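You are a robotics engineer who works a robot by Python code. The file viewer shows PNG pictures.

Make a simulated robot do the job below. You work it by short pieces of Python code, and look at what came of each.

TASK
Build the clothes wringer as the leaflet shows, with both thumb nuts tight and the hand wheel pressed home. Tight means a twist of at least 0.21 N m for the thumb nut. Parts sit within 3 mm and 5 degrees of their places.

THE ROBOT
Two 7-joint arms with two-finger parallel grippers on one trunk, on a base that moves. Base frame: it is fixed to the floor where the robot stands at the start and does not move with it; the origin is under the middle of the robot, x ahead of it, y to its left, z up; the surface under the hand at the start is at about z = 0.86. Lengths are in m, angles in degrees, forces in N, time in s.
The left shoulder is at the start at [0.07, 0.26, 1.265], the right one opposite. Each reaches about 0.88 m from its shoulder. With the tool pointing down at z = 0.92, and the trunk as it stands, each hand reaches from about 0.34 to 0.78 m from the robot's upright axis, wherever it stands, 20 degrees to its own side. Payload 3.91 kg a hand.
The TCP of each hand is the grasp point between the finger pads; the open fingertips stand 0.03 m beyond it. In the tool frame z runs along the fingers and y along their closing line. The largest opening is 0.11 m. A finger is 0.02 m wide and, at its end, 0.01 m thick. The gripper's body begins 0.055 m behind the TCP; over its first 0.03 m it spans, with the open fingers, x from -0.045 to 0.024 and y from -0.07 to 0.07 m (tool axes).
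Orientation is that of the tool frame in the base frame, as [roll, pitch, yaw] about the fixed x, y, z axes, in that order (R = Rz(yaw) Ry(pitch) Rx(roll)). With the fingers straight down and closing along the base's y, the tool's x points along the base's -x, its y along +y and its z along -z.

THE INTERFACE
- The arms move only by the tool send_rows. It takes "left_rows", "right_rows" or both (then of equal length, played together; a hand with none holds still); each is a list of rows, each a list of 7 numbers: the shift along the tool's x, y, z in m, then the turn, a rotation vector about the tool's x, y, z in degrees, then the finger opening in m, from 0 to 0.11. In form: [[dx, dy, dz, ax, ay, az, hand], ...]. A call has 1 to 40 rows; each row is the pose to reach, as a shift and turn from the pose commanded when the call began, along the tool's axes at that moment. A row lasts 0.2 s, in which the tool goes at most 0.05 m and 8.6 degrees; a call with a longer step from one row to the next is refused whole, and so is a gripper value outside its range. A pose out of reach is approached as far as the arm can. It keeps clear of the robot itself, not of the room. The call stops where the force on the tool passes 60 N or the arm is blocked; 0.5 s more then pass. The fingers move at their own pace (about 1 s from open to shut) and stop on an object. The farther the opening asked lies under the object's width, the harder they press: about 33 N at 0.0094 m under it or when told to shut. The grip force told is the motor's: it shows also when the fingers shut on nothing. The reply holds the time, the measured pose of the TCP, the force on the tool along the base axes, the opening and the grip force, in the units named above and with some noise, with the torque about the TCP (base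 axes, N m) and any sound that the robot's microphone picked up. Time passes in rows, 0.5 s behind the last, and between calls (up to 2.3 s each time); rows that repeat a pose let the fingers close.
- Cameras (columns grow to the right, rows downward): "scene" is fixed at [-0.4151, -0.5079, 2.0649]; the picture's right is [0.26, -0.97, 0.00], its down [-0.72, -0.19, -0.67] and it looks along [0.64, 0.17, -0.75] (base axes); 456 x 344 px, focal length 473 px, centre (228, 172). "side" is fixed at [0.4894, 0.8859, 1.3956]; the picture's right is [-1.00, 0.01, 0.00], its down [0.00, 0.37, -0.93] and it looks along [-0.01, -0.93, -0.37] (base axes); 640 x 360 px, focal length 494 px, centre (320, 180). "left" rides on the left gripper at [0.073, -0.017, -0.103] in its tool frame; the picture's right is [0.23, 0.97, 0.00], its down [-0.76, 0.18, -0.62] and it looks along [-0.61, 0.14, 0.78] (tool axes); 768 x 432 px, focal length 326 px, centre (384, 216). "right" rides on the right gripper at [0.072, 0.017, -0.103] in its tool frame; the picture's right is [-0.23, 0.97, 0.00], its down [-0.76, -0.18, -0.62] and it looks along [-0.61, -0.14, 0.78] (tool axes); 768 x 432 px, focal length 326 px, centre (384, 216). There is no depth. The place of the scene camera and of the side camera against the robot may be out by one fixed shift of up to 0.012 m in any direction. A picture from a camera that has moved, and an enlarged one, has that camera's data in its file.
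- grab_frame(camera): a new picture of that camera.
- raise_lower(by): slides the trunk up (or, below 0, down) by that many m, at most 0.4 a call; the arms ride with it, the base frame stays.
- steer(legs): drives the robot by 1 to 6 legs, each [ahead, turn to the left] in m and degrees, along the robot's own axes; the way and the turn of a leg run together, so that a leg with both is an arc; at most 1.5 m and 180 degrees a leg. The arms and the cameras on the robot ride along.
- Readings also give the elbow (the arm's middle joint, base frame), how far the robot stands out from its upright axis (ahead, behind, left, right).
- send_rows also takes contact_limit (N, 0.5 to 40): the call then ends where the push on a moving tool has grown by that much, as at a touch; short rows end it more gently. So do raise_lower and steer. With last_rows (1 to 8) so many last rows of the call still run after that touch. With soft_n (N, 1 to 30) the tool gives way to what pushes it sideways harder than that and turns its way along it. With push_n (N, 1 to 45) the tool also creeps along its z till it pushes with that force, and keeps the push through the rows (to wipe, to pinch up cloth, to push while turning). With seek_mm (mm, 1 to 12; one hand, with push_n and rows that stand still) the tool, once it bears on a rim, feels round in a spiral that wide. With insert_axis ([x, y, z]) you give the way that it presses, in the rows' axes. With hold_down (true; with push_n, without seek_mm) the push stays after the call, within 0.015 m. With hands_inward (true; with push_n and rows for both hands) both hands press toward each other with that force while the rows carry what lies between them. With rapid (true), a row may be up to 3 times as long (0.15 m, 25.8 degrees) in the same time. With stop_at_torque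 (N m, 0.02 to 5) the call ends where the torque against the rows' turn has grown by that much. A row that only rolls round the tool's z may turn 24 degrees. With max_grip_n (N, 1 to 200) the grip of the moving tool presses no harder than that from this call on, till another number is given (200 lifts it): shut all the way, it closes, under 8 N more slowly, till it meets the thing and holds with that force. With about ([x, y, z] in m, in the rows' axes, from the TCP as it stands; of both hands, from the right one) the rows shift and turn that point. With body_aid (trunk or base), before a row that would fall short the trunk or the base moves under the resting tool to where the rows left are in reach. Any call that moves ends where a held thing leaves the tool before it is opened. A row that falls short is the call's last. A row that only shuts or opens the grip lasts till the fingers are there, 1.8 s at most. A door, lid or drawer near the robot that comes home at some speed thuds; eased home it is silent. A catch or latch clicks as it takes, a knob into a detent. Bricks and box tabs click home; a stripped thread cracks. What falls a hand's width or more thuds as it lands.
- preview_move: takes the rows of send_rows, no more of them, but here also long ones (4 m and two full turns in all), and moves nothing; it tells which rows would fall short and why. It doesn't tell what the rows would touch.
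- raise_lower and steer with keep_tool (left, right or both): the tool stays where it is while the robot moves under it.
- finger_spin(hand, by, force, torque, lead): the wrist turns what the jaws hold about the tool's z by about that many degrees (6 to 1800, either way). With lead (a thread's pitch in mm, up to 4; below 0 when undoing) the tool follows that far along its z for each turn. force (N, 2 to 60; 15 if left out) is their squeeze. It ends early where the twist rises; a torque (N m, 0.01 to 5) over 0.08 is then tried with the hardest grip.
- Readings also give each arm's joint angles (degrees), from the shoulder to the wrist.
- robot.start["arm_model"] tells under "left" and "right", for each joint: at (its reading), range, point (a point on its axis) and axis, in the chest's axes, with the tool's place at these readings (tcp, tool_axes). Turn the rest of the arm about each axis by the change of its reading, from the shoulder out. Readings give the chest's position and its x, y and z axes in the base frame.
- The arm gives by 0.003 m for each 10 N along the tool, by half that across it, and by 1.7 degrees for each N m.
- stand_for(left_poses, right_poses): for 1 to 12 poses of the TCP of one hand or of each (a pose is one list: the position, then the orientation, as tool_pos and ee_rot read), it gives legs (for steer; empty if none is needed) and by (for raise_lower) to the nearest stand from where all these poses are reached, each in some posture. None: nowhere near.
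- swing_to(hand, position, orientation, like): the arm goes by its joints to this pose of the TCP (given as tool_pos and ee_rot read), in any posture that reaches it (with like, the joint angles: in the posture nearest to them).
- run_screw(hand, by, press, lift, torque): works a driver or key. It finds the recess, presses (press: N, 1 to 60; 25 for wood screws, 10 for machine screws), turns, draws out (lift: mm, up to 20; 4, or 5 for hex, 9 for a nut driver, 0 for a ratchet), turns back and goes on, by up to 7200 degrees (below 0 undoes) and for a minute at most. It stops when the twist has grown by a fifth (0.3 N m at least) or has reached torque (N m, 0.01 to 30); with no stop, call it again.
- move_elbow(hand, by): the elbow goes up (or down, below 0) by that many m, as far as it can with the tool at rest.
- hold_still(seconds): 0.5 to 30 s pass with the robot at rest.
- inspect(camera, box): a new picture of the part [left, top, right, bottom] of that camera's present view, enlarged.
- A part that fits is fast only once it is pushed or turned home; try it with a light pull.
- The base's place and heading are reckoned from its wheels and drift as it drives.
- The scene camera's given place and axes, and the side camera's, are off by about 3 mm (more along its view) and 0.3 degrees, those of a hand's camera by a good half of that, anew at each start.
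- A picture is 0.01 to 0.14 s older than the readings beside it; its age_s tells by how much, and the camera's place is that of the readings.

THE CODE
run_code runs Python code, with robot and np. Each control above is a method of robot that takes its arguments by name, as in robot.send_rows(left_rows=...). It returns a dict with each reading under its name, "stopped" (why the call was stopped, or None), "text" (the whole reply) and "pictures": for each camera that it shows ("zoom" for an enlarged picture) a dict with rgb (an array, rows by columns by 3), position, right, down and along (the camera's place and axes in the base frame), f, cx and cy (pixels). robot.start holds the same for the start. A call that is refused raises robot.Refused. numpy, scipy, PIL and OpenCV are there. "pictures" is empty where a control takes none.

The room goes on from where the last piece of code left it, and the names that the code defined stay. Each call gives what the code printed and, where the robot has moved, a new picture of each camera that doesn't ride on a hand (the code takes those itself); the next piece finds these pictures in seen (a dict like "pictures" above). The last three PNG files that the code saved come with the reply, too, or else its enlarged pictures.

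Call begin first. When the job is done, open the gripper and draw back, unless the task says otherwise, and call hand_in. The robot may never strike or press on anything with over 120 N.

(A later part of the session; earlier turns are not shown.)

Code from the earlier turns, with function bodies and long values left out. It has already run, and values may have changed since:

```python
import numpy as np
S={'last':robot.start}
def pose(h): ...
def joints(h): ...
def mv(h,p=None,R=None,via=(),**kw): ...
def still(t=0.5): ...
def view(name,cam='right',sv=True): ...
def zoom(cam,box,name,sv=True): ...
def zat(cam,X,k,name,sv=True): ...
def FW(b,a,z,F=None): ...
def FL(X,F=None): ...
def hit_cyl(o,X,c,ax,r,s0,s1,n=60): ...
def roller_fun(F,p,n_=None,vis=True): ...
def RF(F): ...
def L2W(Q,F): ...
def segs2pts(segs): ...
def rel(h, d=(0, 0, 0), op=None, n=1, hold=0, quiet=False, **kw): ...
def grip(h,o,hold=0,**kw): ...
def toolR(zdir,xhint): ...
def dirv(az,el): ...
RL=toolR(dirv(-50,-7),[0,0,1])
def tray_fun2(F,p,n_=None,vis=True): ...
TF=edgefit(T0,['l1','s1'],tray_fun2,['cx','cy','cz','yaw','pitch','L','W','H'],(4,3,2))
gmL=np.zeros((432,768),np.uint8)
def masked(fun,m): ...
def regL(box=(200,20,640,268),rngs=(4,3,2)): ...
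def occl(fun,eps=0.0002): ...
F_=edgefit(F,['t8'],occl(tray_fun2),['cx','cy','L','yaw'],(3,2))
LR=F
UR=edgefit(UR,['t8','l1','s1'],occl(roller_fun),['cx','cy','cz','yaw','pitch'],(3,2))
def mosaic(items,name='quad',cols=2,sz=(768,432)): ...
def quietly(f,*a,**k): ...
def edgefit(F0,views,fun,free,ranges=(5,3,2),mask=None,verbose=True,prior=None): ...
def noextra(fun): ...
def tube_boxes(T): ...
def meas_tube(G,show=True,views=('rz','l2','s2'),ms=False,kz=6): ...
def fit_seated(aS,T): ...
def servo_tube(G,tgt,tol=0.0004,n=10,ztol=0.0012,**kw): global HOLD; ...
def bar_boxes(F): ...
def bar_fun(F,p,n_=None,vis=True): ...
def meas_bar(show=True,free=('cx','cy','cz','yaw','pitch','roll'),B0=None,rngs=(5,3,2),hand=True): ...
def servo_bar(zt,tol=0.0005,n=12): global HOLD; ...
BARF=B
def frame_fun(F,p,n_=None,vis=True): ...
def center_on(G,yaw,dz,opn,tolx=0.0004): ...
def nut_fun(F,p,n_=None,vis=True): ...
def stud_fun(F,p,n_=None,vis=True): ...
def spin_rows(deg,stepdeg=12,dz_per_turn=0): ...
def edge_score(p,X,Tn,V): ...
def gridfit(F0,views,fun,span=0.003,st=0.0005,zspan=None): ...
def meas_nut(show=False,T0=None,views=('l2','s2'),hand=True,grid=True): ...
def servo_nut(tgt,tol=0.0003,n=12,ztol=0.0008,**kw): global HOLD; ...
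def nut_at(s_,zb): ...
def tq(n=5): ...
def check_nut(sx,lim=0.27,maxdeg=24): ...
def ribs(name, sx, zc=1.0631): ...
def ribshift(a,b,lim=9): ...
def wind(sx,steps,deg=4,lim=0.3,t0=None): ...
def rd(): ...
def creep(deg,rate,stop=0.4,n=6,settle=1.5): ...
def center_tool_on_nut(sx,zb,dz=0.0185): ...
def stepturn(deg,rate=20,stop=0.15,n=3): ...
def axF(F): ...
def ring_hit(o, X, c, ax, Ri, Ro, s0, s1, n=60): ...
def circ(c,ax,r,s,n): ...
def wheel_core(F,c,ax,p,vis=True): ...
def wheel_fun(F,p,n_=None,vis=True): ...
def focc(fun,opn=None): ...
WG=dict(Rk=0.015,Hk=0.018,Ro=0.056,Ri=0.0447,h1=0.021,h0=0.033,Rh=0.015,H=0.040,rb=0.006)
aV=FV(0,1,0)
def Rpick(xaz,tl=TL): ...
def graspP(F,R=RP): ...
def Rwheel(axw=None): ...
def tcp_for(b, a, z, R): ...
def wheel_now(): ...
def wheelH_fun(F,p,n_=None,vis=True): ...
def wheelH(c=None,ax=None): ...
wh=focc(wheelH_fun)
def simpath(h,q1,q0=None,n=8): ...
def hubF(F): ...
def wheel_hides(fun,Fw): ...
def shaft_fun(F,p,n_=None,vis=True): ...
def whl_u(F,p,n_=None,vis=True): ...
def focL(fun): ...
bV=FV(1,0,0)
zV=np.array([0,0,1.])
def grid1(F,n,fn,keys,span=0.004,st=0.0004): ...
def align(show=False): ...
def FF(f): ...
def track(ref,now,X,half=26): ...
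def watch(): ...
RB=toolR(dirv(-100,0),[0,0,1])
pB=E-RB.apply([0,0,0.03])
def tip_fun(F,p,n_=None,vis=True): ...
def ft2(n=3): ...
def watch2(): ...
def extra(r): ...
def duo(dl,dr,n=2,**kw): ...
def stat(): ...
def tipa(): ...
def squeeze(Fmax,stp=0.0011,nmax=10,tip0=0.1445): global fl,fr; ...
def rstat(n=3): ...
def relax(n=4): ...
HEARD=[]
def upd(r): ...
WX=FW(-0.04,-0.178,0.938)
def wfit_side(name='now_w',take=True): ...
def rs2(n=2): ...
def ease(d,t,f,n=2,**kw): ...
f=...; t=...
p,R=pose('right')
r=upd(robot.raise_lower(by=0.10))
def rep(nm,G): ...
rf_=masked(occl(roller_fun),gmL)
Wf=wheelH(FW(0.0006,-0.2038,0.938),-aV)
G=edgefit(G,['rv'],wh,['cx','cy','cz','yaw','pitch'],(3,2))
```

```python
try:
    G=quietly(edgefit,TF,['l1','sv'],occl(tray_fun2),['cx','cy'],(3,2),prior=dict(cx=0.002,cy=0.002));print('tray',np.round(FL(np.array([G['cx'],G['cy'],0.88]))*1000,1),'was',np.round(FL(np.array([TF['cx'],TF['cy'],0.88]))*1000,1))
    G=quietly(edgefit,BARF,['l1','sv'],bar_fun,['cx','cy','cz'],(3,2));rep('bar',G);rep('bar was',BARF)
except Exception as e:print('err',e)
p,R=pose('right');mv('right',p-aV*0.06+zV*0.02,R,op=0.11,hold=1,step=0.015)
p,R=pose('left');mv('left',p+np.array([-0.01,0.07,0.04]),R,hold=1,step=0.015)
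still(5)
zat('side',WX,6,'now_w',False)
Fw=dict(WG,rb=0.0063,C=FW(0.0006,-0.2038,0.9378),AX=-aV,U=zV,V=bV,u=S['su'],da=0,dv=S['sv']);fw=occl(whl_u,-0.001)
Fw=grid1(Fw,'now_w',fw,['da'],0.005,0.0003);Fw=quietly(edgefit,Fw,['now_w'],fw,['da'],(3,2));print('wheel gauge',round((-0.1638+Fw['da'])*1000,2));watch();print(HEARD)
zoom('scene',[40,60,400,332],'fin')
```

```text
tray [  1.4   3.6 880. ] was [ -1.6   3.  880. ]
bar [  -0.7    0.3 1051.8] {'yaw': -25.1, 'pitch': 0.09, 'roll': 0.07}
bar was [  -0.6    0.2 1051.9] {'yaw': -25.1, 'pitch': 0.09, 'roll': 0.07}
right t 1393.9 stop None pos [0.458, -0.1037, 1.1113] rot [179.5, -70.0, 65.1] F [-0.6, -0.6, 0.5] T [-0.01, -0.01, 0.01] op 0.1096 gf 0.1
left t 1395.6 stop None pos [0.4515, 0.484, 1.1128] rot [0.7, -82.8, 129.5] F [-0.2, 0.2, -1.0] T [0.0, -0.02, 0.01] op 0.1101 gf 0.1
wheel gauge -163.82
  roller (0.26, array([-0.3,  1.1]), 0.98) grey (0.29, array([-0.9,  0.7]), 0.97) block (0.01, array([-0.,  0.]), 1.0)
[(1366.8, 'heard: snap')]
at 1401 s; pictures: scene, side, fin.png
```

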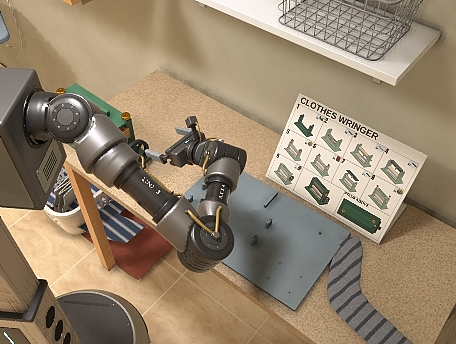

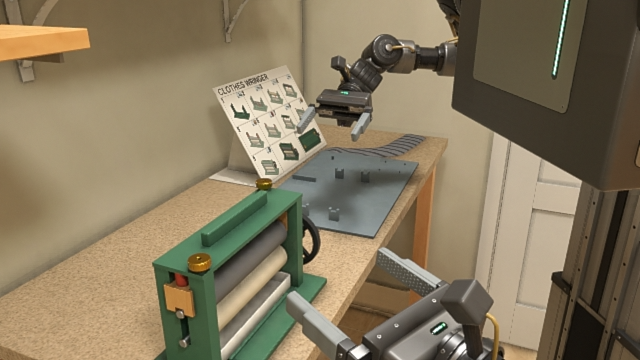

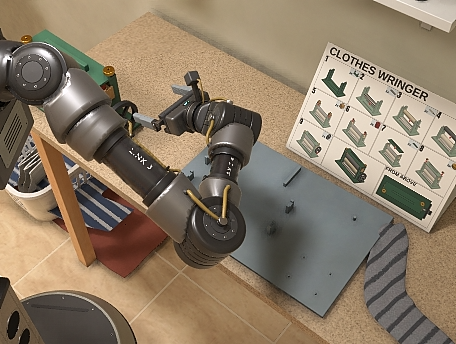

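```python
print(TF)
for k,v in list(globals().items()):
    if isinstance(v,dict) and set(v.keys())>=set(TF.keys()) and 'cx' in v:print(k,np.round(FL(np.array([v['cx'],v['cy'],v.get('cz',0)]))*1000,1),v['yaw'])
```

```text
{'cx': 0.6088996045495474, 'cy': 0.22064115530551587, 'cz': 1.0797386968747824, 'yaw': -25.34726910075566, 'pitch': -0.6023402077642254, 'roll': np.float64(0.2999999998998018), 'L': 0.11513365870236586, 'W': 0.02687301319236429, 'zt': 0.0, 'H': 0.02393933821052654}
T0 [  -0.2   -0.5 1079.2] -25.29790561872091
TF [  -1.6    3.  1079.7] -25.34726910075566
F_ [  0.2  -1.2 899.3] -24.70959826528226
at 1401 s; pictures: none, as the robot has not moved
```

```python
def tray_rim(F,p,n_=None,vis=True):
    X,T,V=tray_fun2(F,p,n_,vis)
    W_,L_=F['W'],F['L'];c=0.006
    Q,T2=segs2pts([((-W_,-L_+c,-0.0004),(-W_,L_-c,-0.0004),30)])
    X=np.vstack([X,L2W(Q,F)]);T=np.vstack([T,RF(F).apply(T2)]);V=np.r_[V,np.zeros(len(Q),bool)]
    if vis:
        for Rr in(LR,UR):V=V&~hit_cyl(p['position'],X,np.array([Rr['cx'],Rr['cy'],Rr['cz']]),aV,0.0245,-0.11,0.11,400)
    return X,T,V
tf_=occl(tray_rim)
regL();zat('left',FW(-0.02,-0.03,0.90),3.0,'t1',False);zat('side',FW(-0.02,-0.03,0.89),3.5,'t2',False)
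G=edgefit(F_,['t1','t2'],tf_,['cx','cy','yaw'],(3,2));rep('tray',G)
mosaic([('t1',G,tf_),('t2',G,tf_)])
```

```text
[-0.012  -0.0743 -0.0824] [0.8922 2.0743 0.4553] 238 228 0.26
{'cx': 17.8035, 'cy': -7.1831, 'yaw': 66.9593} n 4 inl 4 med 0.05
tray [18710.9   559.7   899.3] {'yaw': 66.96, 'pitch': -0.03, 'roll': np.float64(-0.4)}
at 1401 s; pictures: quad.png
```

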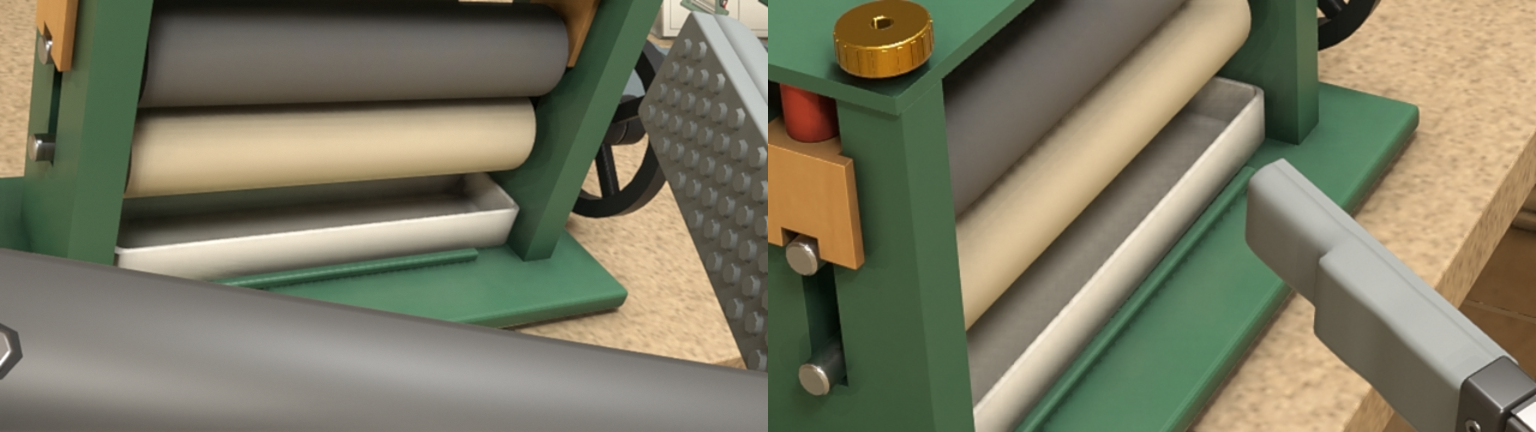

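```python
def tray_all(F,p,n_=None,vis=True):
    W_,L_,H_=F['W'],F['L'],F['H'];c=0.004
    Q,T=segs2pts([((-W_,-L_+c,-0.0004),(-W_,L_-c,-0.0004),40),((-W_+c,-L_,-0.0004),(W_-c,-L_,-0.0004),12),((-W_,-L_+c,-H_),(-W_,-L_+0.03,-H_),6)])
    X,T2,V=tray_fun2(F,p,n_,vis);n0=len(X)-64
    return np.vstack([L2W(Q,F),X[n0:]]),np.vstack([RF(F).apply(T),T2[n0:]]),np.r_[np.ones(len(Q),bool),V[n0:]]
zat('left',FW(-0.02,-0.10,0.89),6,'t3',False);zat('side',FW(-0.02,-0.10,0.89),6,'t4',False)
mosaic([(n,F_,tray_all) for n in('t1','t2','t3','t4')])
```

```text
at 1401 s; pictures: quad.png
```

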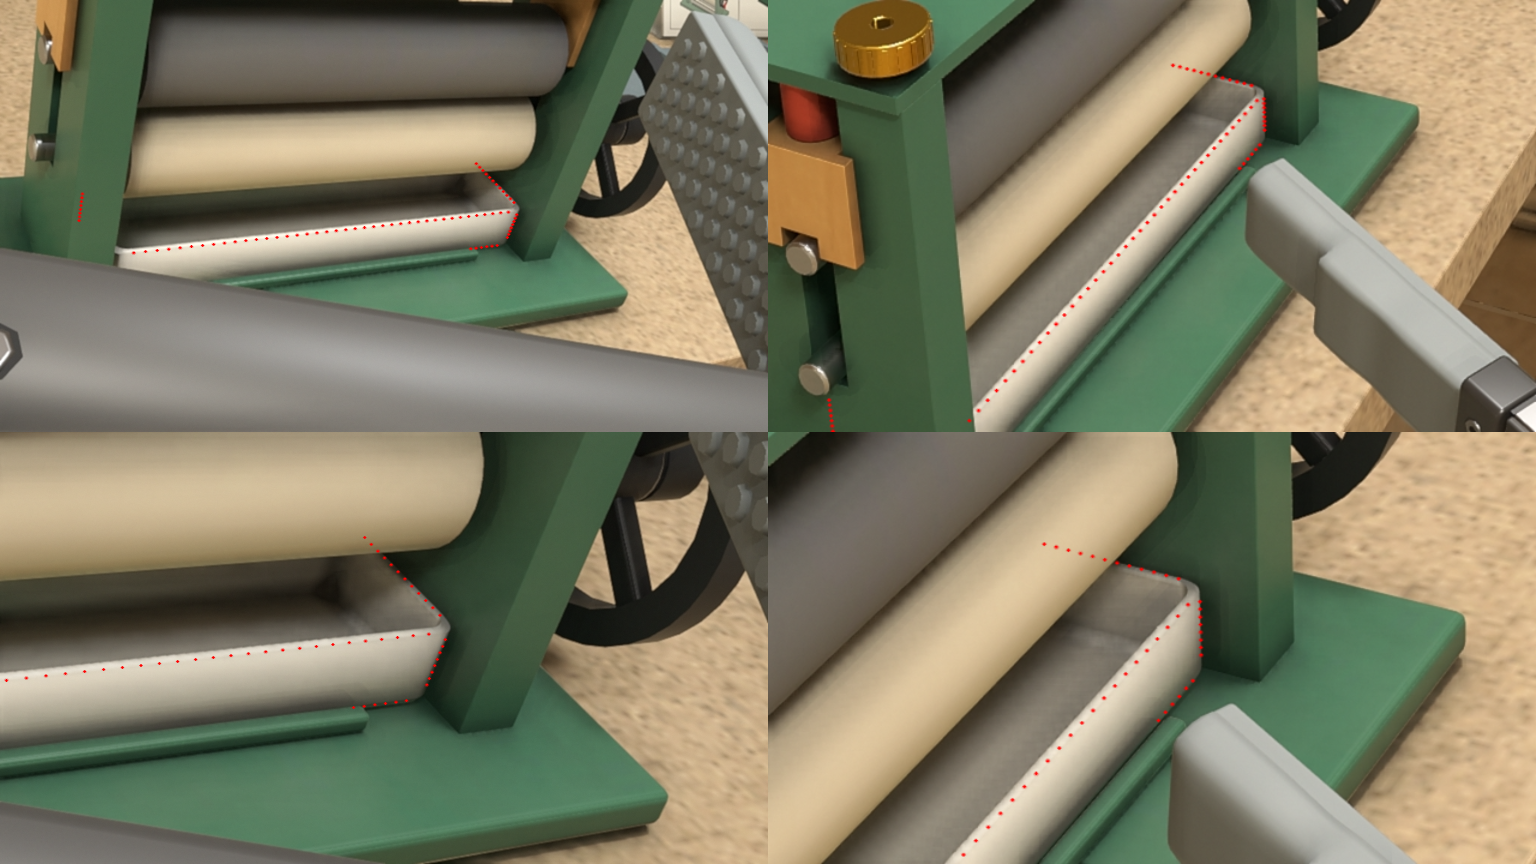

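Request:
hand_in()

```text
Handed in.
```

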